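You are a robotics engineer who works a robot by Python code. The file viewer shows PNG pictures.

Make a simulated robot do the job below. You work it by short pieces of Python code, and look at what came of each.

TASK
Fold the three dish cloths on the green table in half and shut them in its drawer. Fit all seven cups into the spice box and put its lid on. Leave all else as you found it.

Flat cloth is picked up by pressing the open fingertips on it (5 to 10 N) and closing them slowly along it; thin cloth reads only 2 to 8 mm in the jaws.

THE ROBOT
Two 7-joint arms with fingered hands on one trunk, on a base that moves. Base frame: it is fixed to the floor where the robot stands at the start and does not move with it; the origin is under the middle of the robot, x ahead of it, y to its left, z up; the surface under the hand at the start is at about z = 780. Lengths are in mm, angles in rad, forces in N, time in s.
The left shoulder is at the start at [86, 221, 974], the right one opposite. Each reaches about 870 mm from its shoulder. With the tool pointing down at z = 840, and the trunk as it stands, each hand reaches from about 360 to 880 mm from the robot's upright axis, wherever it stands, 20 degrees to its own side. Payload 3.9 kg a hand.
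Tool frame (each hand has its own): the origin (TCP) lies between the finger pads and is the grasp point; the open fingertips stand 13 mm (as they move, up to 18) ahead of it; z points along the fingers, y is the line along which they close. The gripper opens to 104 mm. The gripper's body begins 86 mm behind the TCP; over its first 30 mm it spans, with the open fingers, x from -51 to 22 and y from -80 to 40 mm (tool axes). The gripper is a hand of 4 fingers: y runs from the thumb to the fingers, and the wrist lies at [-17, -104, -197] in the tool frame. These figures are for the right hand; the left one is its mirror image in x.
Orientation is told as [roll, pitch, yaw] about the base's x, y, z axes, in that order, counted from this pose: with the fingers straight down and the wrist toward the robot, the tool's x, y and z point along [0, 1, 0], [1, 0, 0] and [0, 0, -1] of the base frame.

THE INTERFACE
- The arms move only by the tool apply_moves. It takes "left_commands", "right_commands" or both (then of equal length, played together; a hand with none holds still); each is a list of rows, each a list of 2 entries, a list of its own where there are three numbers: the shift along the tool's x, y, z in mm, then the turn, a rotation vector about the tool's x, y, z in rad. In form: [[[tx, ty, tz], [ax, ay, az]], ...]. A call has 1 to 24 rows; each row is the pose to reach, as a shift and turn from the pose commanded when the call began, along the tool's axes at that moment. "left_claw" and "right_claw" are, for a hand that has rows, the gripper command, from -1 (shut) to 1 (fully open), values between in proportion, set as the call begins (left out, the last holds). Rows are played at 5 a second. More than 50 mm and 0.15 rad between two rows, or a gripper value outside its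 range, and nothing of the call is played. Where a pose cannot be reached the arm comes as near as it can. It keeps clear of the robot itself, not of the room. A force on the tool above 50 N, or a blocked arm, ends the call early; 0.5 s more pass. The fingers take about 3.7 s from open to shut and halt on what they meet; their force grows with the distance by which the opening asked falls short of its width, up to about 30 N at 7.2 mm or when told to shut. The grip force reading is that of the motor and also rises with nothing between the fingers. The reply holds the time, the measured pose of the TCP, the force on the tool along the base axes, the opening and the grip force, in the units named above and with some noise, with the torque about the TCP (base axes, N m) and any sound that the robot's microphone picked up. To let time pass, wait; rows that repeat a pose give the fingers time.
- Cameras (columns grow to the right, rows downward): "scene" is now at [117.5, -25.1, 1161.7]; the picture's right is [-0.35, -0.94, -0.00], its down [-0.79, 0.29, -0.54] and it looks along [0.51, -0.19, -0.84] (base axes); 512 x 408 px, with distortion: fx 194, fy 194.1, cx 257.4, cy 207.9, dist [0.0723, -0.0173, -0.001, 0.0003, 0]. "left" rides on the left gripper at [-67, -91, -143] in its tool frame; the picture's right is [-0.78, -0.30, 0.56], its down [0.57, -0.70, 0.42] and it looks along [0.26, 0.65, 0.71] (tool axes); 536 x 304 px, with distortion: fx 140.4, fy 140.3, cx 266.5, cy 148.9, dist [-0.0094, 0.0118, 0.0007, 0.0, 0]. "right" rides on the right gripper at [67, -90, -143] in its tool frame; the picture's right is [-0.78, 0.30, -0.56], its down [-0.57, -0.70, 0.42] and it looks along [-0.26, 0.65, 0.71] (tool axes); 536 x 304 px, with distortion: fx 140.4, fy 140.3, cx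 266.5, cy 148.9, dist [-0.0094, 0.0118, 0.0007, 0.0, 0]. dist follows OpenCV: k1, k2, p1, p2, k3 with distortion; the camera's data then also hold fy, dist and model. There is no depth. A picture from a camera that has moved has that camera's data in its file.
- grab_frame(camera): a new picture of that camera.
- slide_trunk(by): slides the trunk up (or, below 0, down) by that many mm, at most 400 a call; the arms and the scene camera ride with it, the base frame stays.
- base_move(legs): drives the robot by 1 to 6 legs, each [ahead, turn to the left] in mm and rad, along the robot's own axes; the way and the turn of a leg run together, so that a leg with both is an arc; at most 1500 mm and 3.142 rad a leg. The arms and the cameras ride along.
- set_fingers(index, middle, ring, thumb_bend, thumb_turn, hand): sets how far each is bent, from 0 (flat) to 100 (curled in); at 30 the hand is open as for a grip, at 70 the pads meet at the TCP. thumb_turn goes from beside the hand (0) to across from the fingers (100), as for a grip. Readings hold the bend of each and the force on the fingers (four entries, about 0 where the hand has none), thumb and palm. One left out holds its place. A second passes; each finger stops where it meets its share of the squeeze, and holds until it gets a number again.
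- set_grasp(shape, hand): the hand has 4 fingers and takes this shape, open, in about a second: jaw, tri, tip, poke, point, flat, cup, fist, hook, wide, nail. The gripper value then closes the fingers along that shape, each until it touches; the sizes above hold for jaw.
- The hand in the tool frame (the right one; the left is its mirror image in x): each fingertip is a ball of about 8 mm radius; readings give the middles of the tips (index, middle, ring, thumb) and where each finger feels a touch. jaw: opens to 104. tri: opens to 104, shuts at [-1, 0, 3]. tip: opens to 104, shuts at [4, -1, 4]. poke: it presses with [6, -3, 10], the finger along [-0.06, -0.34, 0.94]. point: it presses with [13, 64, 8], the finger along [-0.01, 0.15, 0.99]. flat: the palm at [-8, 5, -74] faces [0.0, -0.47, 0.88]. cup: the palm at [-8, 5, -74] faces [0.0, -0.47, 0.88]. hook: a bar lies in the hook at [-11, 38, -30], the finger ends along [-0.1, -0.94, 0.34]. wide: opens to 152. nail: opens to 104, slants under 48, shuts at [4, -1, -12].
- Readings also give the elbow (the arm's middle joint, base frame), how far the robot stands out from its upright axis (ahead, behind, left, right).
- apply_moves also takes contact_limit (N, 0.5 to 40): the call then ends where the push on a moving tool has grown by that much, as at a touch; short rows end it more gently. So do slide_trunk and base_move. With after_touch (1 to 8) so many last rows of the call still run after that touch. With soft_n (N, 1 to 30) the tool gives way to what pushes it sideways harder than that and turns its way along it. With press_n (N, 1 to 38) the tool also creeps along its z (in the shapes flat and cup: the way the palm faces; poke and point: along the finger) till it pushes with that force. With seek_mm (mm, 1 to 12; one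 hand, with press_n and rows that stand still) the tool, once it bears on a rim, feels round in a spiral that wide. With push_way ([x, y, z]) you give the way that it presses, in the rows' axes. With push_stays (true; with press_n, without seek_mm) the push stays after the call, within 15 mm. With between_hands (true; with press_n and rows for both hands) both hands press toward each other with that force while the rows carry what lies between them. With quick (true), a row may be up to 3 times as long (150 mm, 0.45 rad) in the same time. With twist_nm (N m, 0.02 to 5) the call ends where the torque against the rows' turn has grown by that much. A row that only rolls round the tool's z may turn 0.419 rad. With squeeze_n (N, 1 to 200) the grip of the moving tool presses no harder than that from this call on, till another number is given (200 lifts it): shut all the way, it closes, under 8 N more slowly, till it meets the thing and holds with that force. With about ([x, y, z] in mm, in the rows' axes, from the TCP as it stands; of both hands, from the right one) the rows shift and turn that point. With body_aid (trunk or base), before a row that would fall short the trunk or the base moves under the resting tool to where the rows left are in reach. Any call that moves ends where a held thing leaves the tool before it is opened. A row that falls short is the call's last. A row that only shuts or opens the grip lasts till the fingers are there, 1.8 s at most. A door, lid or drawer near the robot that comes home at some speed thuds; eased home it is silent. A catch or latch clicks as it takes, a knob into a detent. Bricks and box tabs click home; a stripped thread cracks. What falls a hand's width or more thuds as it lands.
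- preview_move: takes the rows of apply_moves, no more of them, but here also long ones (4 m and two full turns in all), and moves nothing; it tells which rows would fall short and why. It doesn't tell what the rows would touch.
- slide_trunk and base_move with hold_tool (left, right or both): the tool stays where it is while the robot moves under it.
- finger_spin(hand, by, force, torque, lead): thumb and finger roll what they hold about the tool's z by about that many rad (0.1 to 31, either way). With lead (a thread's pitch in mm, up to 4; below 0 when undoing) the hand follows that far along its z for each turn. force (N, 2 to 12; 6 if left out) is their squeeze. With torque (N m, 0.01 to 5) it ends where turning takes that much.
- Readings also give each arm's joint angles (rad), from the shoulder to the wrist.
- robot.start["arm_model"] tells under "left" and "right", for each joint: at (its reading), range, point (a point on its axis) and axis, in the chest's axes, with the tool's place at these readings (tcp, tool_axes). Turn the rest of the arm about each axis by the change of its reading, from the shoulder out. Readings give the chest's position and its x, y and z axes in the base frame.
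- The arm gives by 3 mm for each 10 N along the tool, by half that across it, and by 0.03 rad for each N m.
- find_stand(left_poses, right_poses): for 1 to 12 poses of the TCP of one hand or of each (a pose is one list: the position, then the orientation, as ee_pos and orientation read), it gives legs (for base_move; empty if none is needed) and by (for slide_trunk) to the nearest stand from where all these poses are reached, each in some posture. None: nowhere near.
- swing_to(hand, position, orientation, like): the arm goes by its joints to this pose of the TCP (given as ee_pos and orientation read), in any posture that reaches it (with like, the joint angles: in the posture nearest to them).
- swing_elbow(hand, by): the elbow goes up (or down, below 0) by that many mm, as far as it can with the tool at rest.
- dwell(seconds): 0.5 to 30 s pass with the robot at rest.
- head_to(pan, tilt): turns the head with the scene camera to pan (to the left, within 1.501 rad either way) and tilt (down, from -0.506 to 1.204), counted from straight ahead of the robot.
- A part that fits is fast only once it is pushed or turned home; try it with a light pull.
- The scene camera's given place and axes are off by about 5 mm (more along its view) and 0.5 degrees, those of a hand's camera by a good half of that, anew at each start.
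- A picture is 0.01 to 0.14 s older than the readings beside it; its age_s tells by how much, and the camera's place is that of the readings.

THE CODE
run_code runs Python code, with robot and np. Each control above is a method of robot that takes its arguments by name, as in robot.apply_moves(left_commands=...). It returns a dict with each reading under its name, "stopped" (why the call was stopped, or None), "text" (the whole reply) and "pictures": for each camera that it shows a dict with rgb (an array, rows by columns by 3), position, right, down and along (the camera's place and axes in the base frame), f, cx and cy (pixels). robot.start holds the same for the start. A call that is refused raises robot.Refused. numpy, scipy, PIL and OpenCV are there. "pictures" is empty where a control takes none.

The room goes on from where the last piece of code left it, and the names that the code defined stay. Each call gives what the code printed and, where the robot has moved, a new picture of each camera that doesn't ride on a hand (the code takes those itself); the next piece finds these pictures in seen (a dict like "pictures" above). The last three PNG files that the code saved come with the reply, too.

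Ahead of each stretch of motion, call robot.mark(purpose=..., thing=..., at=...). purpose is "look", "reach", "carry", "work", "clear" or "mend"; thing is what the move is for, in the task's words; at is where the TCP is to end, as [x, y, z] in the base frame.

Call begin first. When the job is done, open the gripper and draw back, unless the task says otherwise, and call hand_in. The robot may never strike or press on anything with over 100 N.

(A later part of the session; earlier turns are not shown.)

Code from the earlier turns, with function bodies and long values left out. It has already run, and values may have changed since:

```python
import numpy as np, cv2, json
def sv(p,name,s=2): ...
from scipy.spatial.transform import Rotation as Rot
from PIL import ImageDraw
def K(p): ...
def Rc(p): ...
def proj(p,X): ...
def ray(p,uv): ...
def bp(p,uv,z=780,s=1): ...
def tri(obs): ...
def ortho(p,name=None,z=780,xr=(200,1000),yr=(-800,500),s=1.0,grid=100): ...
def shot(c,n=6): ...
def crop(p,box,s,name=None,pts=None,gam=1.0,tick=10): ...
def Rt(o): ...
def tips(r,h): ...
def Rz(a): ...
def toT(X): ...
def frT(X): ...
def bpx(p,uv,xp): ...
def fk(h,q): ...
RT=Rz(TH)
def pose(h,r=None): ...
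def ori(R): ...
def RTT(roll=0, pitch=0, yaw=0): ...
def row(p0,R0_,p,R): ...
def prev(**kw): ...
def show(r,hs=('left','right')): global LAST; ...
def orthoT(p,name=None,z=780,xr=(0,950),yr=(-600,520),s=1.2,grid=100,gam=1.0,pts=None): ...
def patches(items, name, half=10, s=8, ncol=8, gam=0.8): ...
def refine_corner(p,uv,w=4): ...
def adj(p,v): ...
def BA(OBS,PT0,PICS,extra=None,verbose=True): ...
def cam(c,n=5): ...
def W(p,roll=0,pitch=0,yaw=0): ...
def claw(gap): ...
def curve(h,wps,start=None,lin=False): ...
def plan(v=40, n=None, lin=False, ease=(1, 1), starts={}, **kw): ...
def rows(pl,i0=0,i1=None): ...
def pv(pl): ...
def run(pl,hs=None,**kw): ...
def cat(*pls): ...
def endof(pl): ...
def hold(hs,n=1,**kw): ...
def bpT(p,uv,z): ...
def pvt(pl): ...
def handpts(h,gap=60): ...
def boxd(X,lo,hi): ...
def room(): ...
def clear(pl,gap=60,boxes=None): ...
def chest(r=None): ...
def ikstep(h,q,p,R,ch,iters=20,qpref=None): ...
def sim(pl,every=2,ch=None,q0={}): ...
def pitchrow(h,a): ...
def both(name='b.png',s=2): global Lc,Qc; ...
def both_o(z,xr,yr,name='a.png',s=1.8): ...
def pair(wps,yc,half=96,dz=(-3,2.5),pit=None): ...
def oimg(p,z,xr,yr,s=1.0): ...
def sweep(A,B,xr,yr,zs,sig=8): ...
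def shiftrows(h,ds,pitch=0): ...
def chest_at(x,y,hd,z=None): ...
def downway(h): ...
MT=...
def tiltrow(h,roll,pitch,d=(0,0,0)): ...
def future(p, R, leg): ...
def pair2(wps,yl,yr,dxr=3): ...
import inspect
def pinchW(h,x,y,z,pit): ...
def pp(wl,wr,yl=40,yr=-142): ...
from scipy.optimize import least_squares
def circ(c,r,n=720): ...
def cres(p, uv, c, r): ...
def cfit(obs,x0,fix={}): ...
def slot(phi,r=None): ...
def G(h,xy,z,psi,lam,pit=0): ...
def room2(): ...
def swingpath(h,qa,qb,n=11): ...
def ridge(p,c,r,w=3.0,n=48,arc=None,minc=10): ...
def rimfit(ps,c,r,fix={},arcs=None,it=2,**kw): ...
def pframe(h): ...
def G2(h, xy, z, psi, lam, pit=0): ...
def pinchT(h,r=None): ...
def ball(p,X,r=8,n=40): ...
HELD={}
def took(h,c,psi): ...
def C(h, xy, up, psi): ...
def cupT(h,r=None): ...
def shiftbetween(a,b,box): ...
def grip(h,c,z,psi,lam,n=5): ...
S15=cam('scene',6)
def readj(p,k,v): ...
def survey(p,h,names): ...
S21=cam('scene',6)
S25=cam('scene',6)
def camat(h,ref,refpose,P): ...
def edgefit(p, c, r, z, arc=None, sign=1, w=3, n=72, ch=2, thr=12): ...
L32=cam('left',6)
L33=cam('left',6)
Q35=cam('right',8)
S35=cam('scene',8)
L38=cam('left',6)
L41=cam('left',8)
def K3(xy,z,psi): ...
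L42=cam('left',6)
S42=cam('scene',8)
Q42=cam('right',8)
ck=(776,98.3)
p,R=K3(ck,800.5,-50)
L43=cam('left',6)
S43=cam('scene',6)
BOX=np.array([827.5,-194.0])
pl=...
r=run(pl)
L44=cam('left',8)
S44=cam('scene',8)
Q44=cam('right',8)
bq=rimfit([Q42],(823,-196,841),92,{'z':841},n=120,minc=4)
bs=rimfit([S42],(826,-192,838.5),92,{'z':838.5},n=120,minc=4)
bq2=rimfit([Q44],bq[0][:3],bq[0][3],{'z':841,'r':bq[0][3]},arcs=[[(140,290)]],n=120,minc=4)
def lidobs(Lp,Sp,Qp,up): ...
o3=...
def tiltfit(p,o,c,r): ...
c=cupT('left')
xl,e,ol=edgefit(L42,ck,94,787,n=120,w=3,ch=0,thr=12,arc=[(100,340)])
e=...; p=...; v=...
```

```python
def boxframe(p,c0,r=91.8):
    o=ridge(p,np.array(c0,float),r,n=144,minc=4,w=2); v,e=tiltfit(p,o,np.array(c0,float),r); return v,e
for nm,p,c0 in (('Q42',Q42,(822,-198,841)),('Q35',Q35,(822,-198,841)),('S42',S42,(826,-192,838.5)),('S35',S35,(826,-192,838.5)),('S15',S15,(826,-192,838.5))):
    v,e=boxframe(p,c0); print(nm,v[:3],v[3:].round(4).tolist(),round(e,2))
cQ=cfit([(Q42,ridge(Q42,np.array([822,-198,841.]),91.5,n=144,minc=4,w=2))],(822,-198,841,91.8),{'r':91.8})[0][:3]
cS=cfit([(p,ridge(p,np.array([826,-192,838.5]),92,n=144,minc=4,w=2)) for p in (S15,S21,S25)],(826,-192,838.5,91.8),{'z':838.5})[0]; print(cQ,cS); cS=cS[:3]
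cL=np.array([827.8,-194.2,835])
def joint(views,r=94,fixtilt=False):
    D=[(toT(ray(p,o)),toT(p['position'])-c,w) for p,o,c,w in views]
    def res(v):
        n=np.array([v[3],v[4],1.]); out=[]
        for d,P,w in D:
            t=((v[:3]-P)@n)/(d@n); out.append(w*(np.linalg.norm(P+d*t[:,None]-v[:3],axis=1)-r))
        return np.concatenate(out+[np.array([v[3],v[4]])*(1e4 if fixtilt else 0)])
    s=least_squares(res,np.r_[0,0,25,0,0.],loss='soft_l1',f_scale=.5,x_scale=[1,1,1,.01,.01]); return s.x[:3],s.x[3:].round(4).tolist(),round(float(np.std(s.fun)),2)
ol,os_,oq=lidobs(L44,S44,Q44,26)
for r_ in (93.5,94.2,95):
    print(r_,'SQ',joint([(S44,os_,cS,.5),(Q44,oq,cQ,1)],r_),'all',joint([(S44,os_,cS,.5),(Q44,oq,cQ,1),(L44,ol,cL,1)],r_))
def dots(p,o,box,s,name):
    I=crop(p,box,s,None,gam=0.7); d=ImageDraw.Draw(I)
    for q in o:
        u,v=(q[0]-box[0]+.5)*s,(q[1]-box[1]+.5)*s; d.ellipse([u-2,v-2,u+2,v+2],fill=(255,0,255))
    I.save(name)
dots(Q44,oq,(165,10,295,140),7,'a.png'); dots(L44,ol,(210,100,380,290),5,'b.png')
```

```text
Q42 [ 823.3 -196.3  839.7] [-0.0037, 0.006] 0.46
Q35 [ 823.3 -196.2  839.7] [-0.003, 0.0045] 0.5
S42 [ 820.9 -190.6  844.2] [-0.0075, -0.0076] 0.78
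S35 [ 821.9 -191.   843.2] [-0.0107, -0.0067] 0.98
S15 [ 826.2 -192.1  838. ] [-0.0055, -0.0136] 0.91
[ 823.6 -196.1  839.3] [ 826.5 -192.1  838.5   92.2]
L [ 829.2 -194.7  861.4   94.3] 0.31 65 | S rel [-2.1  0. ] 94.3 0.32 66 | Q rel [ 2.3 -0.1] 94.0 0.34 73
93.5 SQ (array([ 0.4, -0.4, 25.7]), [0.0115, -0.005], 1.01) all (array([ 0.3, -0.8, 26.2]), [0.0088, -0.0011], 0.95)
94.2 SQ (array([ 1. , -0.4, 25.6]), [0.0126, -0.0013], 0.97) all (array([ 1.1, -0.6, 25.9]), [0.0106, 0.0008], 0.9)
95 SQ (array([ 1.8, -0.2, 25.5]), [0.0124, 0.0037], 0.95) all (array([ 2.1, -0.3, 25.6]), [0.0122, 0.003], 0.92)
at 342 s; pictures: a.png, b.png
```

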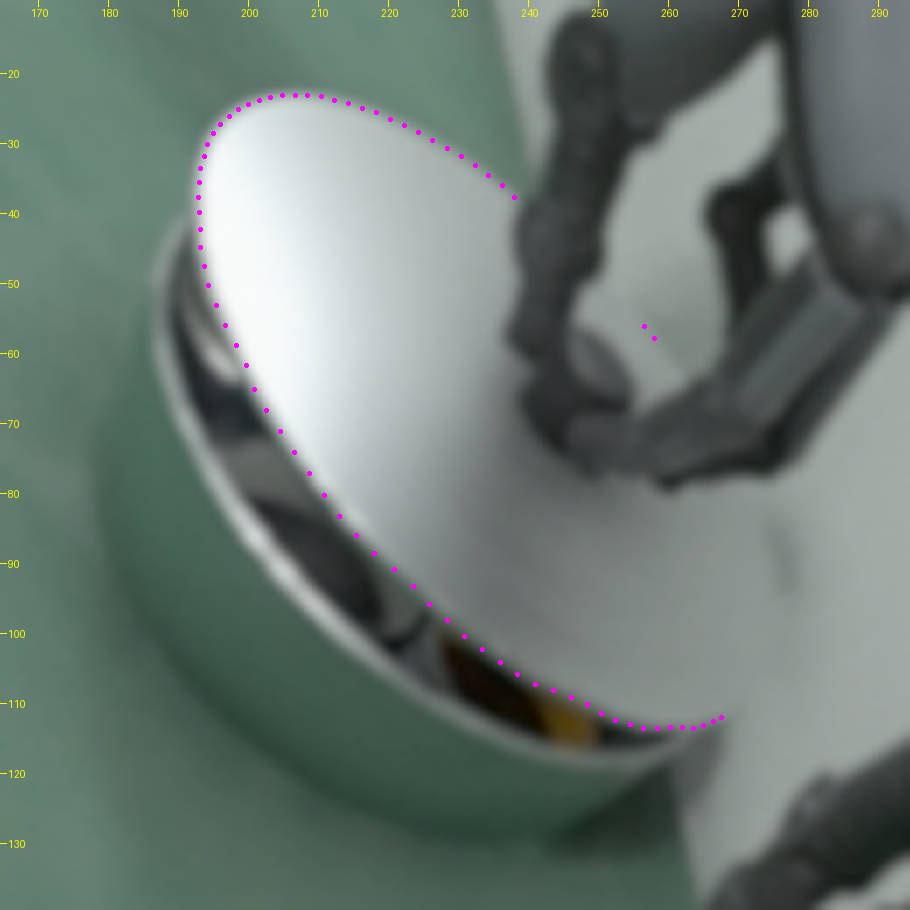

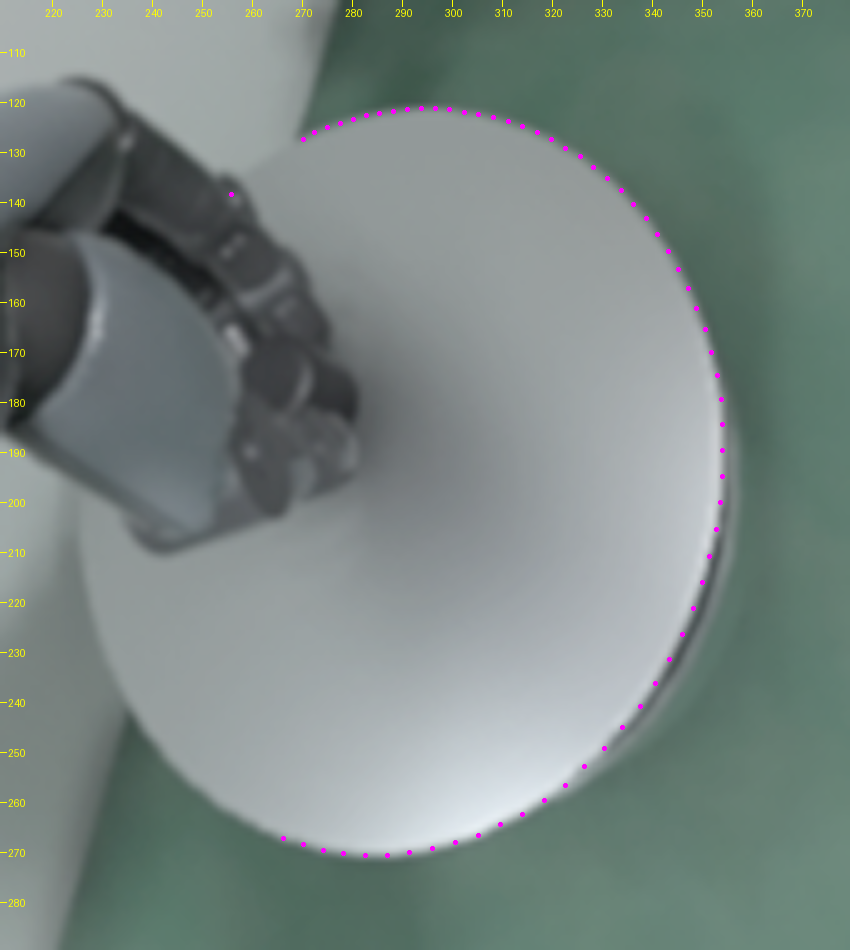

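```python
c0=cupT('left'); p0,R0=pose('left')
Rl=RT@Rot.from_euler('xy',[0.003,-0.014]).as_matrix()@RT.T@R0
def LP(dx,dy,dz): return frT(c0+[dx,dy,dz])-Rl@HELD['left']['c'],Rl
pl={'left':[LP(-1.1,0.5,-d) for d in (3,7,10,12.5,15,17,19,21,23,25,27,29)]}
r=run(pl,contact_limit=3.5); print(cupT('left'),cupT('left')-c0,r['left_touch'],MT(r))
L45=cam('left',8); S45=cam('scene',8); Q45=cam('right',8)
crop(Q45,(165,10,295,140),8,'b.png',gam=0.7)
crop(S45,(245,130,320,200),14,'c.png',gam=0.8)
```

```text
Traceback (most recent call last):
  File "code146", line 5, in <module>
    r=run(pl,contact_limit=3.5); print(cupT('left'),cupT('left')-c0,r['left_touch'],MT(r))
  File "code10", line 49, in run
    r=robot.apply_moves(**rows(pl,i,i+k),**kw); show(r,hs or tuple(pl))
Refused: row 1 steps farther than a row can; nothing moved
at 342 s; pictures: scene
```

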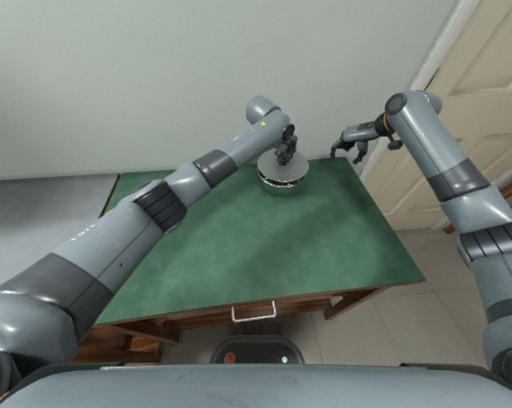

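```python
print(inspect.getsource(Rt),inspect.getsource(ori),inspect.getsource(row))
R0=np.array([[0,1,0],[1,0,0],[0,0,-1.]])
print(cupT('left'),c0,ori(RT.T@pose('left')[1]))
Rl=RT@Rot.from_euler('xy',[0.003,-0.014]).as_matrix()@RT.T@pose('left')[1]
pl={'left':[LP(-1.1,0.5,-d) for d in (3,7,10,12.5,15,17,19,21,23,25,27,29)]}
print(np.round(rows(pl)['left_commands'][0],3).tolist(),np.round(rows(pl)['left_commands'][-1],3).tolist())
```

```text
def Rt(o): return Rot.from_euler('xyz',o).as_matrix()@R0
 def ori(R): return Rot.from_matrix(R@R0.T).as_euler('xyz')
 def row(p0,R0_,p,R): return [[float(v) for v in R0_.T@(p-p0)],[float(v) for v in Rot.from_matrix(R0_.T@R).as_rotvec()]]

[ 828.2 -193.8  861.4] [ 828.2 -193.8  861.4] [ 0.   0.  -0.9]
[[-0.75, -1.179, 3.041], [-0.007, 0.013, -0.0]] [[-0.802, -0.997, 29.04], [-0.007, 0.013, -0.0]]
at 342 s; pictures: none, as the robot has not moved
```

```python
r=run(pl,contact_limit=3.5); print(cupT('left'),cupT('left')-c0,r['left_touch'],MT(r))
L45=cam('left',8); S45=cam('scene',8); Q45=cam('right',8)
crop(Q45,(165,10,295,140),8,'b.png',gam=0.7)
crop(S45,(245,130,320,200),14,'c.png',gam=0.8)
```

```text
t 345.4 stopped: stopped in row 12 (left hand): the force on the tool changed by as much as was asked; the commanded pose now lies on the row's line, as far along as the tool got | base [124.1, -48.8, -0.343] chest z 1128.5
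  left T [ 824.6 -193.2  854.2] o [0.014, -0.005, -0.878] F [-0.1 -0.3  0.9] gap 15.5 g 24.7 ff [12.6, 12.4, 0.0, 0.1, 24.1, 0.1] elbT [ 510.5  135.4 1024. ] q [1.126, 0.192, -0.843, 1.042, 0.857, -1.037, 0.133]
   {"left joints allow a turn about the tool's z of": [0.524, -1.222], 'stopped in row 12 (left hand)': "the force on the tool changed by as much as was asked; the commanded pose now lies on the row's line, as far along as the tool got"}
[ 827.3 -193.5  837.1] [ -0.9   0.3 -24.3] [[-5.9, 9.6, 4.1], [8.8, 9.3, 3.9], None, [-0.4, -12.7, 2.9]] {'left': [0.06, 0.02, -0.01], 'right': [-0.01, -0.01, 0.0]}
at 345 s; pictures: scene, b.png, c.png
```

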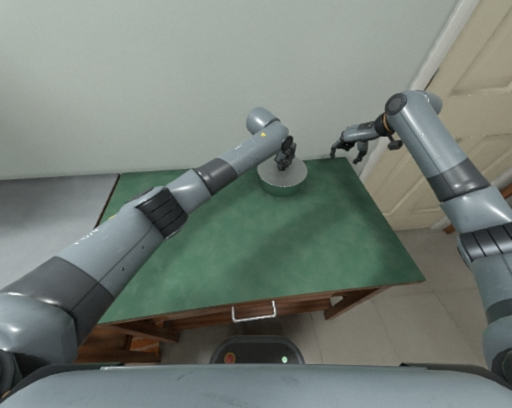

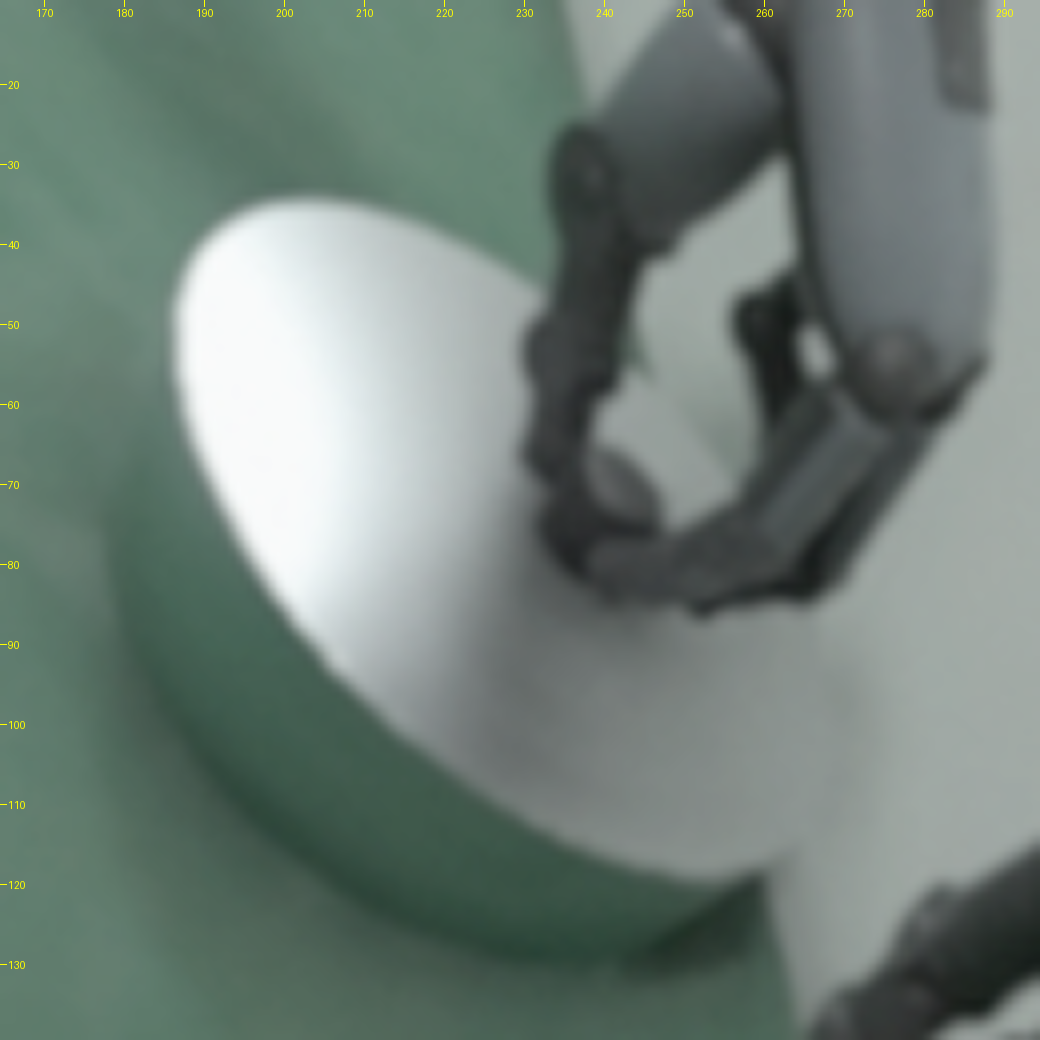

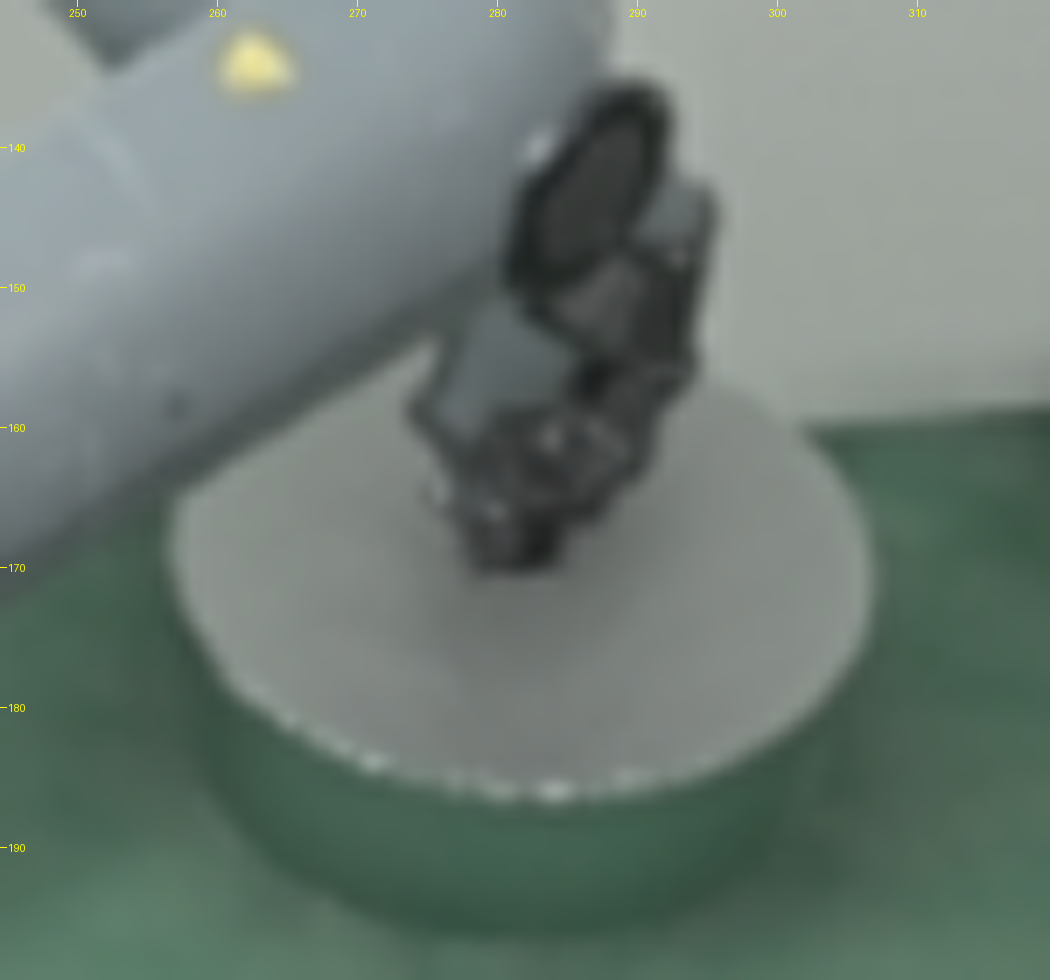

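```python
ol,os_,oq=lidobs(L45,S45,Q45,2)
print('all',joint([(S45,os_,cS,.5),(Q45,oq,cQ,1),(L45,ol,cL,1)],94.2))
robot.mark(purpose='work',thing='lid of the spice box',at=pose('left')[0].tolist())
r=show(robot.apply_moves(left_commands=[[[0,0,0],[0,0,0]]]*12,press_n=22,push_way=downway('left')),('left',))
print(cupT('left')-c0,r['left_fingertips'],r['left_touch'],MT(r)); print(r['text'][-500:])
L46=cam('left',6); S46=cam('scene',6); Q46=cam('right',6)
ol,os_,oq=lidobs(L46,S46,Q46,2)
print('SQ',joint([(S46,os_,cS,.5),(Q46,oq,cQ,1)],94.2))
print(shiftbetween(Q45,Q46,(180,28,225,70)),shiftbetween(Q45,Q46,(200,90,255,125)))
crop(Q46,(165,10,295,140),8,'b.png',gam=0.7)
```

```text
L [ 828.1 -194.1  837.1   94.3] 0.26 68 | S rel [-3.   0.4] 94.4 0.15 70 | Q rel [0.6 0.1] 93.9 0.17 76
all (array([ 0. , -0. ,  2.2]), [-0.0059, 0.0], 0.65)
t 347.9 stopped: None | base [124.1, -48.8, -0.343] chest z 1128.6
  left T [ 824.4 -193.7  852. ] o [0.021, -0.021, -0.876] F [-0.3  2.3 20.3] gap 16.6 g 25.3 ff [12.3, 15.2, 0.0, 0.0, 27.5, 0.1] elbT [ 508.9  133.9 1022. ] q [1.119, 0.187, -0.845, 1.033, 0.845, -1.016, 0.129]
   {"left joints allow a turn about the tool's z of": [0.524, -1.222]}
[ -0.9  -0.3 -26.4] [[-8.0, 14.6, 2.4], [11.8, 14.2, 2.4], [30.0, -4.6, -63.9], [0.3, -18.7, 2.0]] [[-5.7, 9.2, 3.9], [8.6, 9.6, 3.5], None, [0.9, -12.8, 2.6]] {'left': [0.11, -0.03, 0.07], 'right': [-0.02, 0.01, -0.01]}
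 -7.3, -55.3], [0.4, -38.4, 2.8]]
right_joint angles: [0.771, 0.853, -0.349, 1.349, 1.323, -1.272, -0.756]
right_elbow: [253.0, -526.9, 1023.0]
left joints allow a turn about the tool's z of: [0.524, -1.222]
trunk travel left (down, up): [-581.0, 359.0]
robot x, y, heading: [124.1, -48.8, -0.343]
stands out: [760.0, 240.0, 290.0, 480.0]
chest position: [124.3, -48.8, 1128.6]
chest axes: [[0.9414, -0.3372, 0.0028], [0.3372, 0.9414, -0.0007], [-0.0024, 0.0016, 1.0]]
head pan, tilt: [-0.002, 0.902]
L [ 829.7 -194.6  835.    95.6] 0.29 68 | S rel [-2.7  0.5] 94.7 0.15 70 | Q rel [ 0.1 -0.1] 93.6 0.22 76
SQ (array([-0.3,  0.1,  1.9]), [-0.0048, -0.0007], 0.8)
[0.9200000166893005, 1.8700000047683716] [-0.10999999940395355, 0.9900000095367432]
at 348 s; pictures: scene, b.png
```

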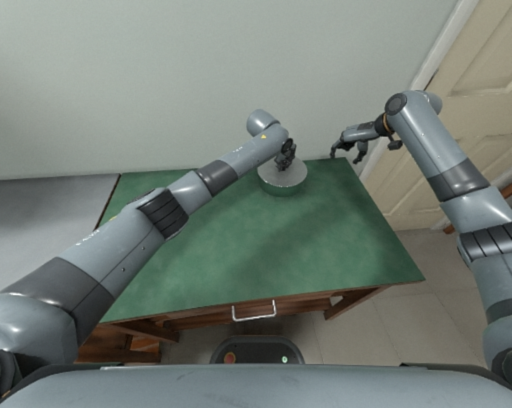

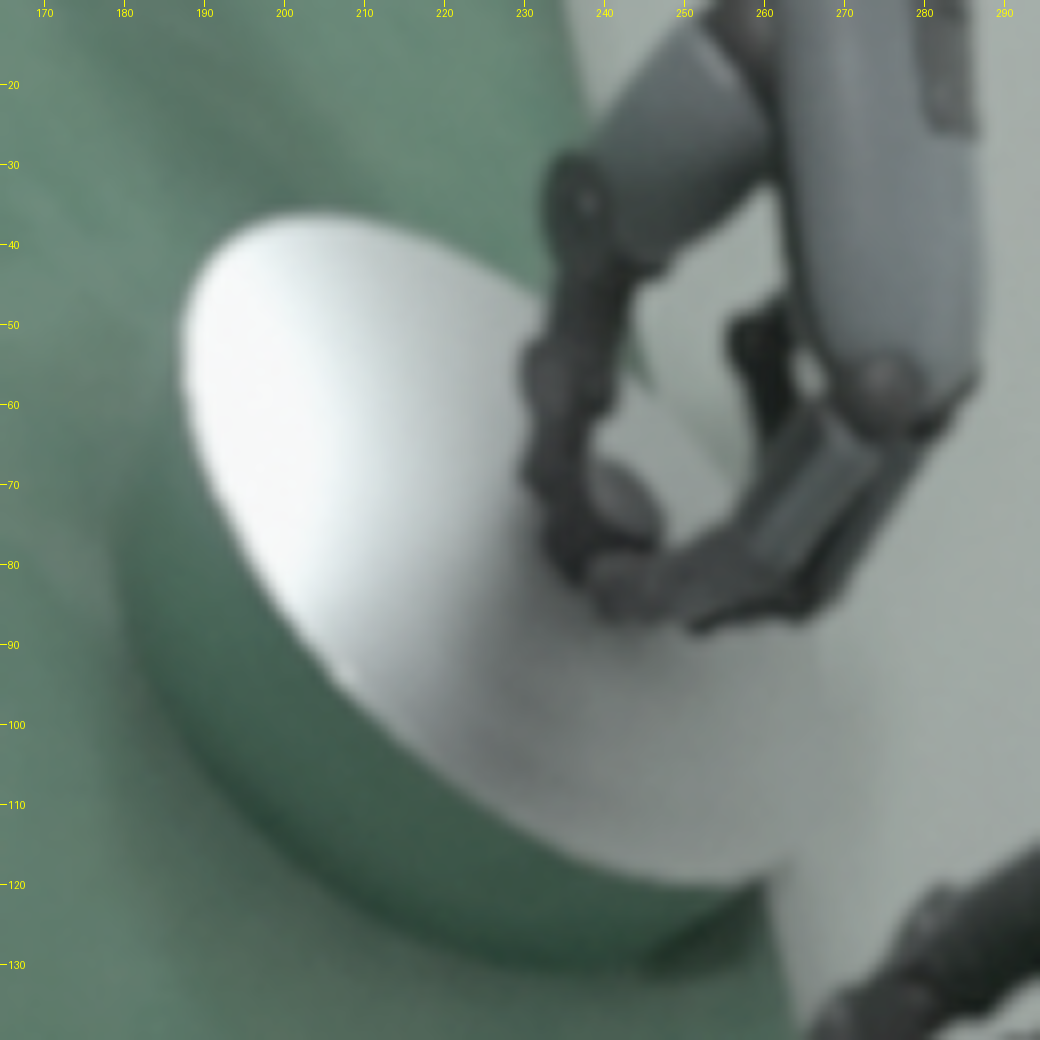

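```python
r=show(robot.apply_moves(left_commands=shiftrows('left',[(0,0,z) for z in (2,4,6,7,8,9,9,9)])),('left',))
print(cupT('left')-c0,r.get('left_mean force'),r['left_touch'],MT(r))
L47=cam('left',6); S47=cam('scene',6); Q47=cam('right',6)
ol,os_,oq=lidobs(L47,S47,Q47,3)
print('SQ',joint([(S47,os_,cS,.5),(Q47,oq,cQ,1)],94.2))
print('box foot',shiftbetween(S45,S47,(262,190,302,200)),'lid',shiftbetween(S45,S47,(256,172,308,189)))
crop(Q47,(165,10,295,140),8,'b.png',gam=0.7)
```

```text
t 349.6 stopped: None | base [124.1, -48.8, -0.343] chest z 1128.4
  left T [ 824.3 -193.6  852.8] o [0.018, -0.012, -0.876] F [-0.7  0.5  7.6] gap 16.6 g 24.9 ff [12.4, 13.8, 0.0, 0.1, 25.1, 0.0] elbT [ 509.7  134.9 1022. ] q [1.121, 0.188, -0.841, 1.04, 0.848, -1.028, 0.133]
   {"left joints allow a turn about the tool's z of": [0.524, -1.222]}
[ -1.1  -0.1 -25.6] [-0.4, 0.97, 7.73] [[-6.6, 9.5, 3.6], [8.3, 8.9, 4.0], None, [0.4, -12.8, 2.6]] {'left': [0.04, -0.05, 0.07], 'right': [0.0, -0.02, -0.01]}
L [ 829.1 -194.6  835.8   95.1] 0.29 68 | S rel [-4.3  0.7] 94.2 0.18 70 | Q rel [-0.7 -1.2] 93.0 0.17 76
SQ (array([-0.3, -0. ,  2.2]), [-0.0071, 0.0014], 0.69)
box foot [-0.0, -0.09000000357627869] lid [-0.0, -0.029999999329447746]
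at 350 s; pictures: scene, b.png
```

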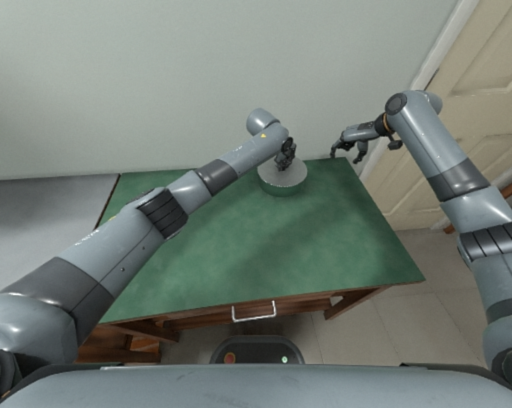

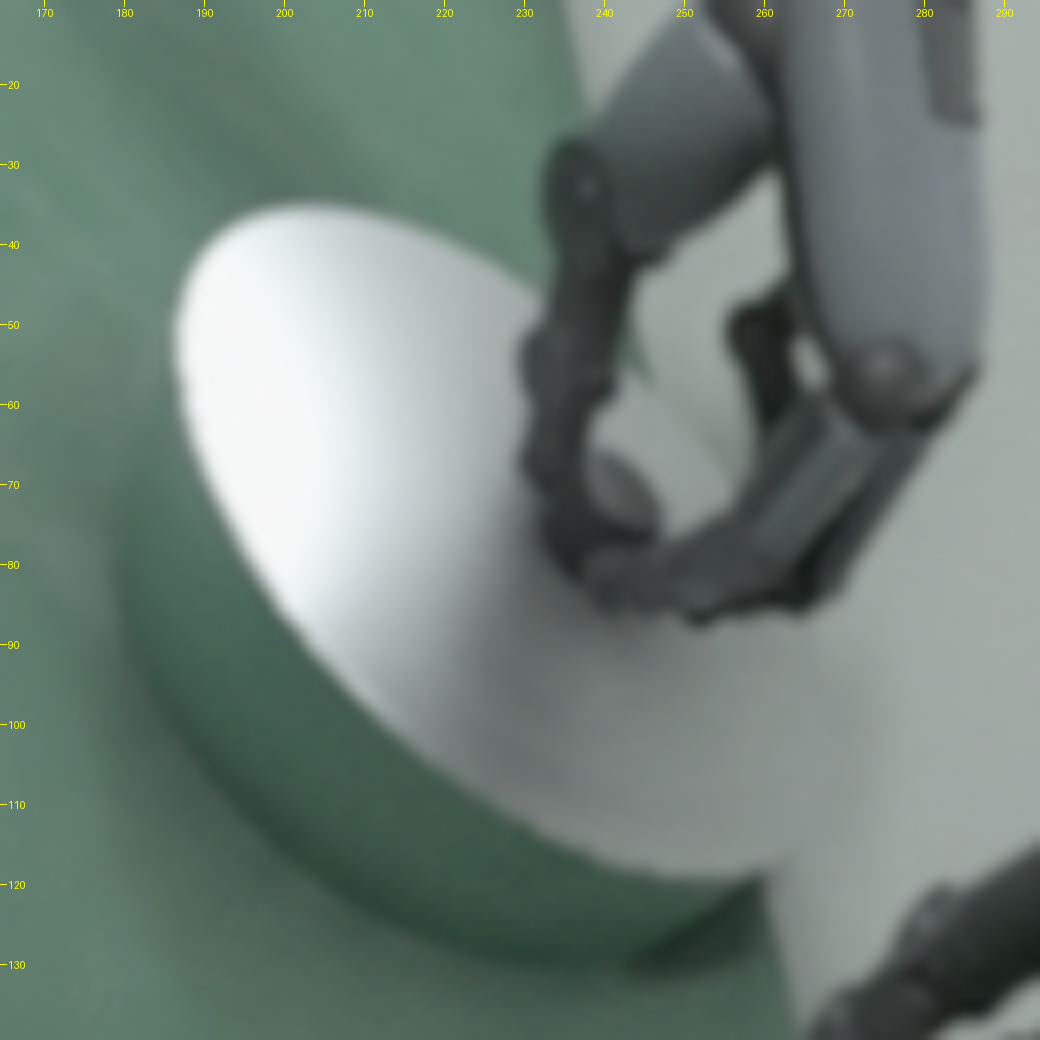

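```python
r=show(robot.apply_moves(left_commands=shiftrows('left',[(0,0,z) for z in (2,4,6,7.5,9,9.5,9.5,9.5)])),('left',))
print(cupT('left')-c0,r.get('left_mean force'),r['left_touch'],MT(r))
L47=cam('left',6); S47=cam('scene',6); Q47=cam('right',6)
ol,os_,oq=lidobs(L47,S47,Q47,3)
print('SQ',joint([(S47,os_,cS,.5),(Q47,oq,cQ,1)],94.2))
print('box foot',shiftbetween(S45,S47,(262,190,302,200)),'lid',shiftbetween(S45,S47,(256,172,308,189)))
crop(Q47,(165,10,295,140),8,'b.png',gam=0.7)
```

```text
t 351.3 stopped: None | base [124.1, -48.8, -0.343] chest z 1128.4
  left T [ 825.1 -193.1  856.1] o [0.014, -0.007, -0.877] F [-0.1 -0.1 -1.4] gap 16.2 g 25.1 ff [11.9, 12.8, 0.0, 0.0, 22.7, 0.0] elbT [ 510.5  135.2 1024.1] q [1.126, 0.192, -0.838, 1.044, 0.853, -1.042, 0.131]
   {"left joints allow a turn about the tool's z of": [0.524, -1.222]}
[ -0.4   0.4 -22.4] [-0.27, -0.09, -1.53] [[-4.9, 9.8, 3.9], [8.6, 10.2, 3.0], None, [0.6, -12.6, 2.8]] {'left': [0.02, -0.02, 0.01], 'right': [-0.03, -0.04, -0.03]}
L [ 829.4 -193.8  839.    94.6] 0.26 68 | S rel [-5.2  1.1] 94.0 0.38 70 | Q rel [3.8 3.5] 95.5 0.75 69
SQ (array([-0.3,  0.6,  4.8]), [-0.0143, -0.0082], 1.7)
box foot [0.05999999865889549, 0.10000000149011612] lid [-0.23999999463558197, 0.5299999713897705]
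at 351 s; pictures: scene, b.png
```

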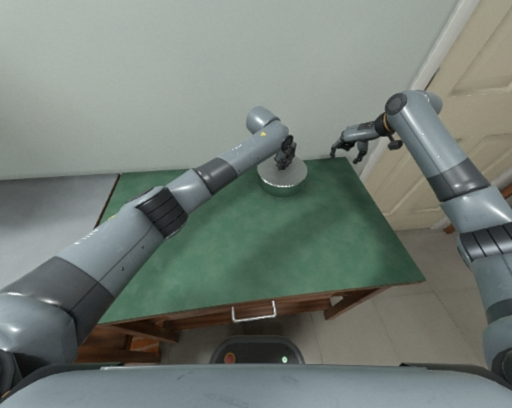

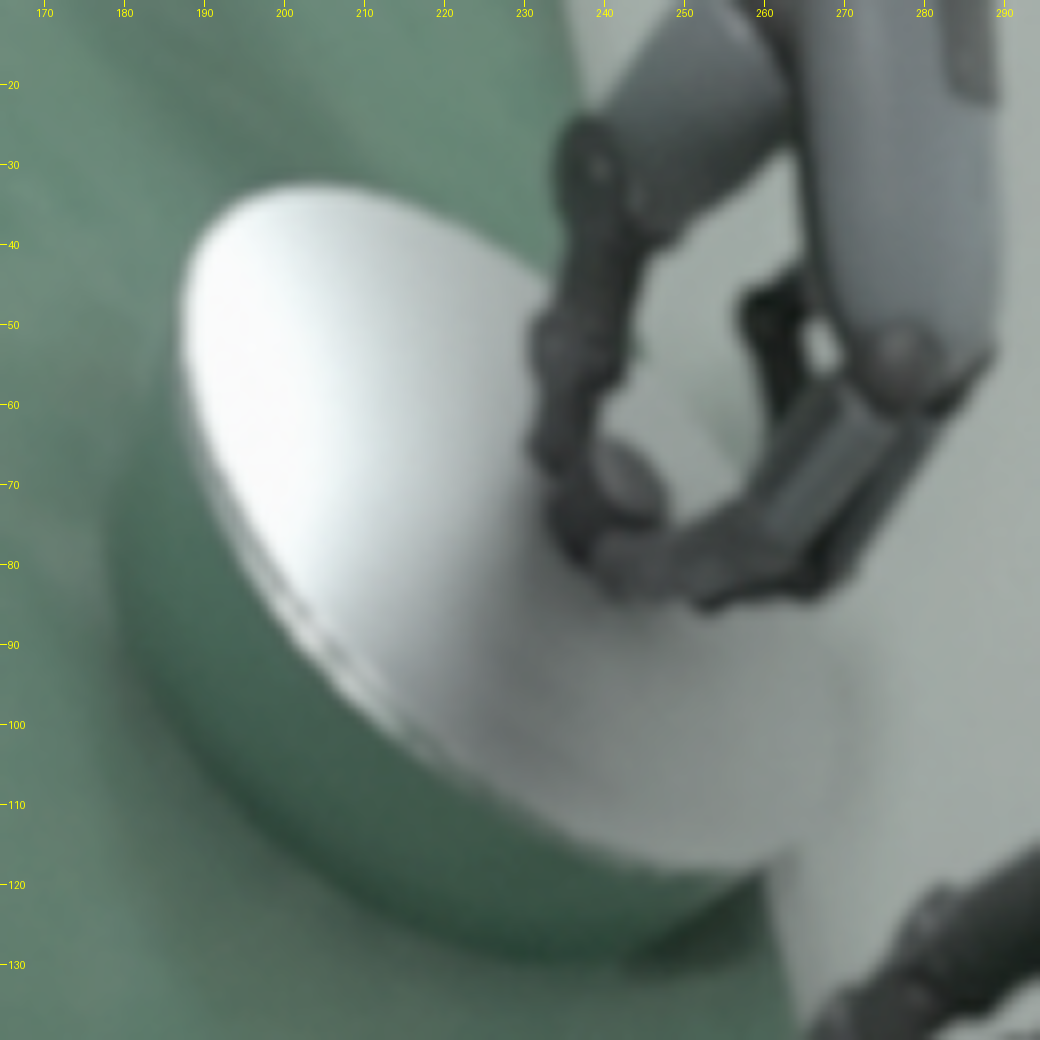

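```python
robot.mark(purpose='work',thing='lid of the spice box',at=(pose('left')[0]-[0,0,3]).tolist())
r=show(robot.apply_moves(left_commands=shiftrows('left',[(-.4,-.3,z) for z in (-1.5,-3,-4,-4,-4,-4,-4,-4,-4,-4,-4,-4,-4,-4)]),press_n=35,push_way=downway('left')),('left',))
print(cupT('left')-c0,r.get('left_mean force'),r['left_touch'],MT(r))
S48=cam('scene',6); Q48=cam('right',6); L48=cam('left',4)
ol,os_,oq=lidobs(L48,S48,Q48,2)
print('SQ',joint([(S48,os_,cS,.5),(Q48,oq,cQ,1)],94.2))
crop(Q48,(165,10,295,140),8,'b.png',gam=0.7)
```

```text
t 354.3 stopped: None | base [124.1, -48.8, -0.343] chest z 1128.5
  left T [ 823.9 -194.2  851.4] o [0.024, -0.019, -0.878] F [ 0.3  5.  33.4] gap 17.3 g 25.2 ff [11.9, 16.3, 0.0, 0.1, 40.7, 0.0] elbT [ 508.6  130.7 1022.2] q [1.121, 0.175, -0.841, 1.016, 0.841, -1.012, 0.122]
   {"left joints allow a turn about the tool's z of": [0.524, -1.222]}
[ -1.3  -0.7 -27. ] [1.33, 4.62, 32.06] [[-5.0, 9.5, 3.3], [8.5, 9.7, 4.5], None, [-0.8, -15.7, 5.2]] {'left': [0.3, 0.15, 0.1], 'right': [-0.08, 0.0, -0.04]}
L [ 830.2 -194.7  834.4   95.8] 0.31 68 | S rel [-2.8  0.3] 94.2 0.2 70 | Q rel [0.7 0.1] 93.7 0.28 76
SQ (array([-0. , -0. ,  2.2]), [-0.0046, 0.001], 0.95)
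at 354 s; pictures: scene, b.png
```

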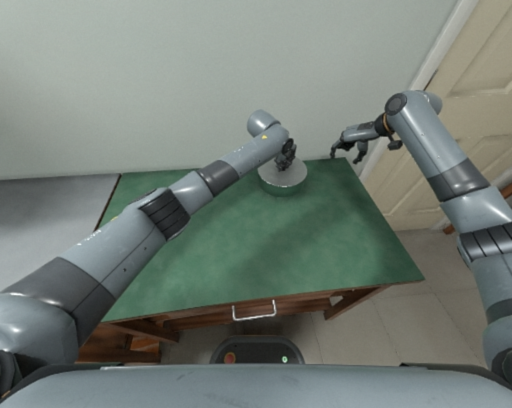

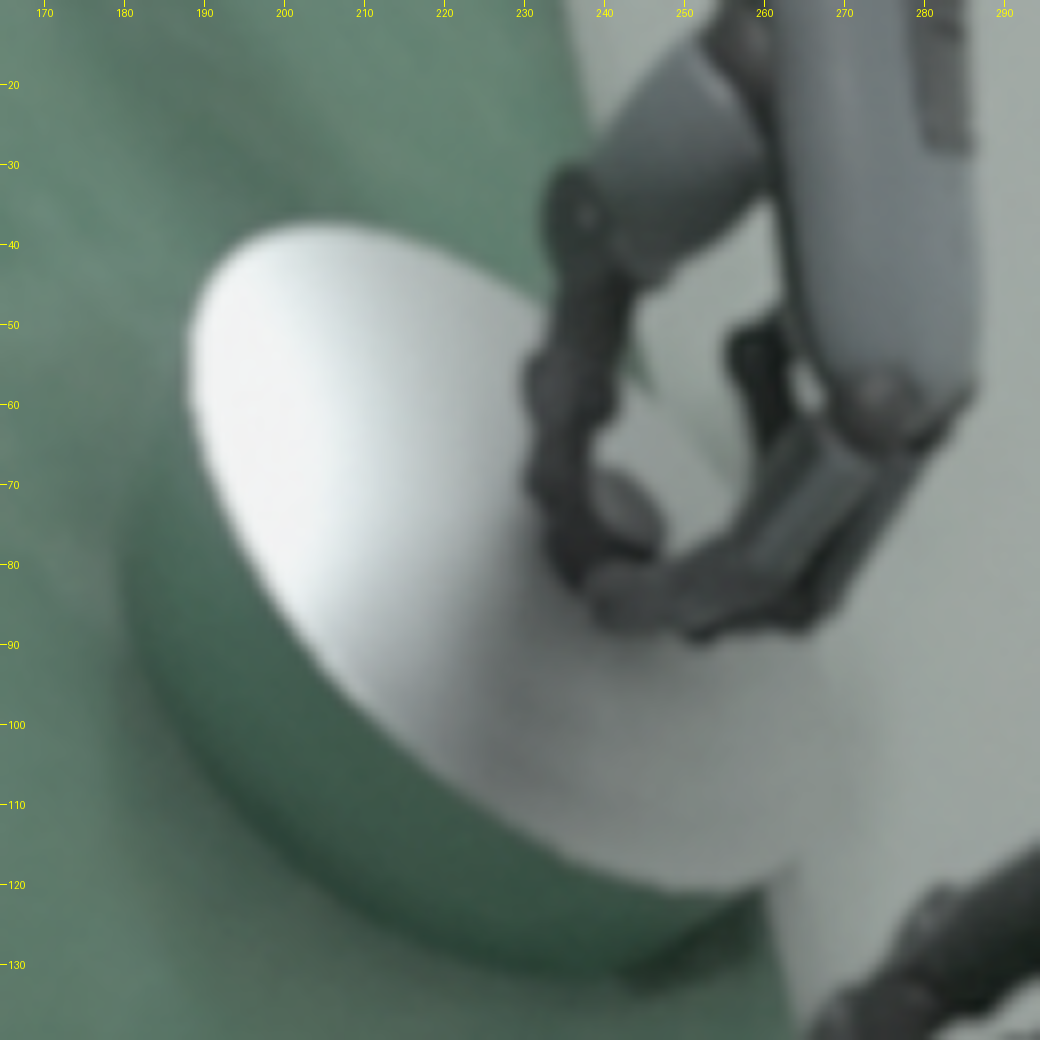

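```python
robot.mark(purpose='clear',thing='lid of the spice box',at=(pose('left')[0]+[0,0,50]).tolist())
r=show(robot.apply_moves(left_commands=shiftrows('left',[(0,0,z) for z in (5,10,14,17,19)])),('left',))
fz=r['left_force'][2]
up=max(0,(fz-1.5)/1.5); print('fz',fz,'up',up)
r=show(robot.apply_moves(left_commands=shiftrows('left',[(0,0,z) for z in (up*.6,up,up,up+1,up+4)]),left_claw=claw(50)),('left',))
print(r['left_fingertips'])
Q49=cam('right',6); crop(Q49,(165,10,295,140),8,'b.png',gam=0.7)
```

```text
t 355.6 stopped: None | base [124.1, -48.8, -0.343] chest z 1128.3
  left T [ 824.3 -194.   852.1] o [0.017, -0.012, -0.876] F [-0.6  2.   6.9] gap 17.1 g 24.6 ff [12.0, 13.6, 0.1, 0.0, 25.5, 0.0] elbT [ 508.8  134.  1020.9] q [1.117, 0.183, -0.836, 1.037, 0.843, -1.03, 0.129]
   {"left joints allow a turn about the tool's z of": [0.524, -1.222]}
fz 6.9 up 3.6
t 357.1 stopped: None | base [124.1, -48.8, -0.343] chest z 1128.4
  left T [ 824.4 -193.3  854.7] o [0.014, -0.007, -0.876] F [-0.5 -0.1 -0.1] gap 52.6 g 0.0 ff [0.1, 0.0, 0.1, 0.1, 0.0, 0.0] elbT [ 510.   134.  1023.2] q [1.121, 0.187, -0.833, 1.042, 0.846, -1.042, 0.129]
   {"left joints allow a turn about the tool's z of": [0.524, -1.222]}
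[[-9.7, 33.4, 4.3], [10.6, 32.9, 3.8], [29.6, -7.4, -54.4], [-0.2, -35.7, 3.0]]
at 357 s; pictures: scene, b.png
```

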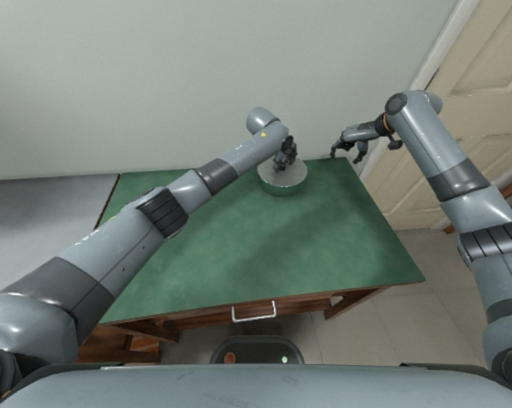

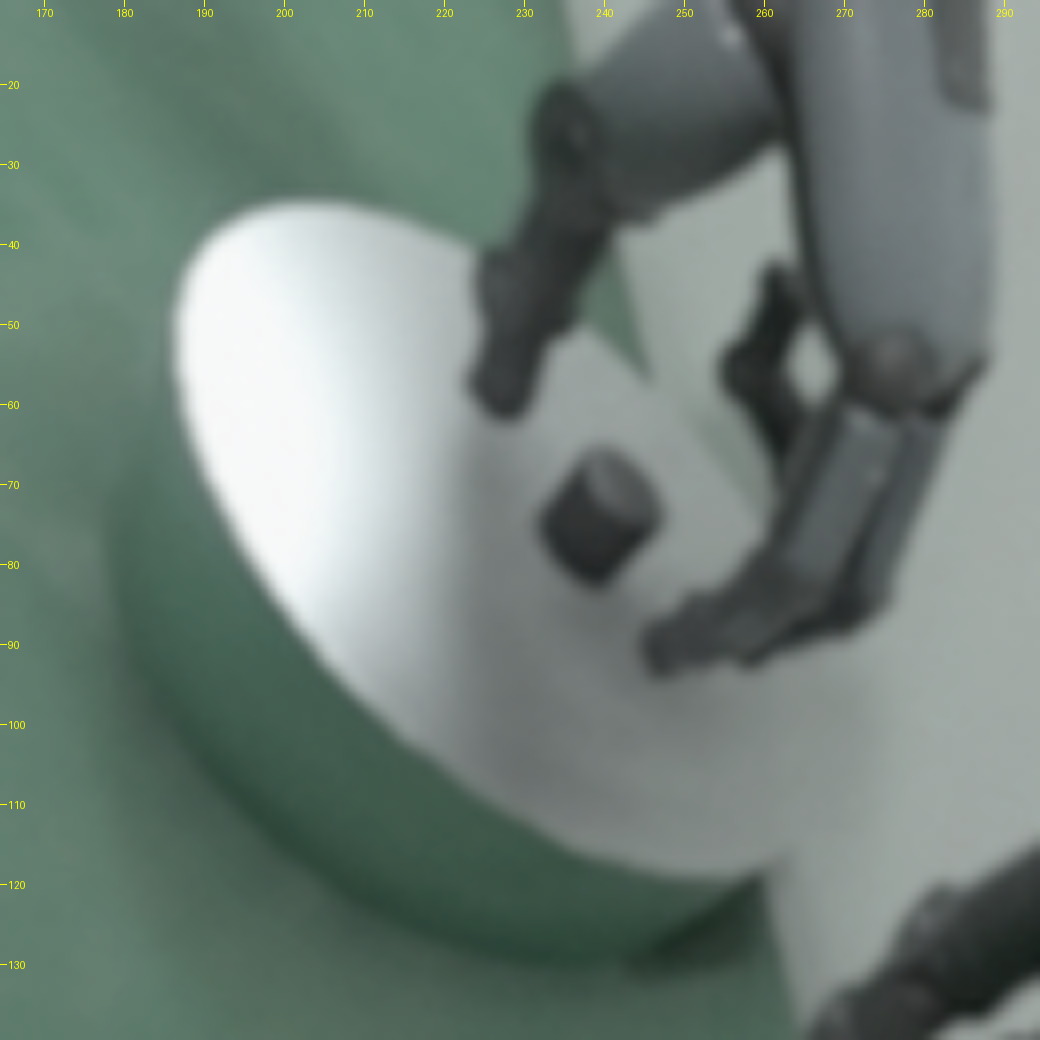

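```python
p,R=pose('left')
pa=plan(v=40,left=[(p+[0,0,38],R),G('left',(770,-90),920,-44,0),G('left',(665,130),930,-25,0)])
pb=plan(n=len(pa['left']),right=[G('right',(660,-400),930,25,3)])
pl={**pa,**pb}; print(len(pa['left']),pvt(pl))
robot.mark(purpose='clear',thing='lid of the spice box',at=pl['left'][-1][0].tolist())
r=run(pl,left_claw=1,right_claw=1)
S50=cam('scene',8); both('a.png')
crop(S50,(20,120,460,360),2.6,'b.png',gam=0.8)
print('handle',bpT(S50,(255,318.5),700))
xs,es,o=edgefit(S50,(826.5,-192),94.3,840.5,n=120,w=2,ch=0,thr=12,arc=[(80,290)]); print('lid',xs,es)
crop(S50,(215,290,300,335),10,'c.png',gam=0.8,pts=frT(np.array([[363.5,y,700] for y in np.linspace(-97,24,8)])))
```

```text
13 every row is in reach
t 360.2 stopped: None | base [124.1, -48.8, -0.343] chest z 1128.1
  left T [665.1 130.  931.4] o [0.003, 0.0, -0.435] F [-0.4 -0.1  0.1] gap 103.0 g 0.0 ff [0.0, 0.0, 0.0, 0.0, 0.0, 0.1] elbT [350.4 405.4 969.2] q [0.26, 0.946, -0.225, 2.358, 0.817, -1.48, 0.538]
  right T [ 659.9 -400.1  930. ] o [-0.054, 0.0, 0.436] F [-0.1 -0.5  0.3] gap 104.0 g 0.2 ff [0.0, 0.1, 0.1, 0.0, 0.1, 0.0] elbT [ 242.5 -507.9 1004.9] q [0.291, 1.073, -0.089, 2.028, 1.171, -1.311, -0.009]
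   {"left joints allow a turn about the tool's z of": [3.84, -2.094], "right joints allow a turn about the tool's z of": [2.618, -3.142]}
handle [[363.2 -39.9 700. ]]
lid [ 825.  -192.   840.5   94.3] 0.18
at 360 s; pictures: scene, a.png, b.png, c.png
```

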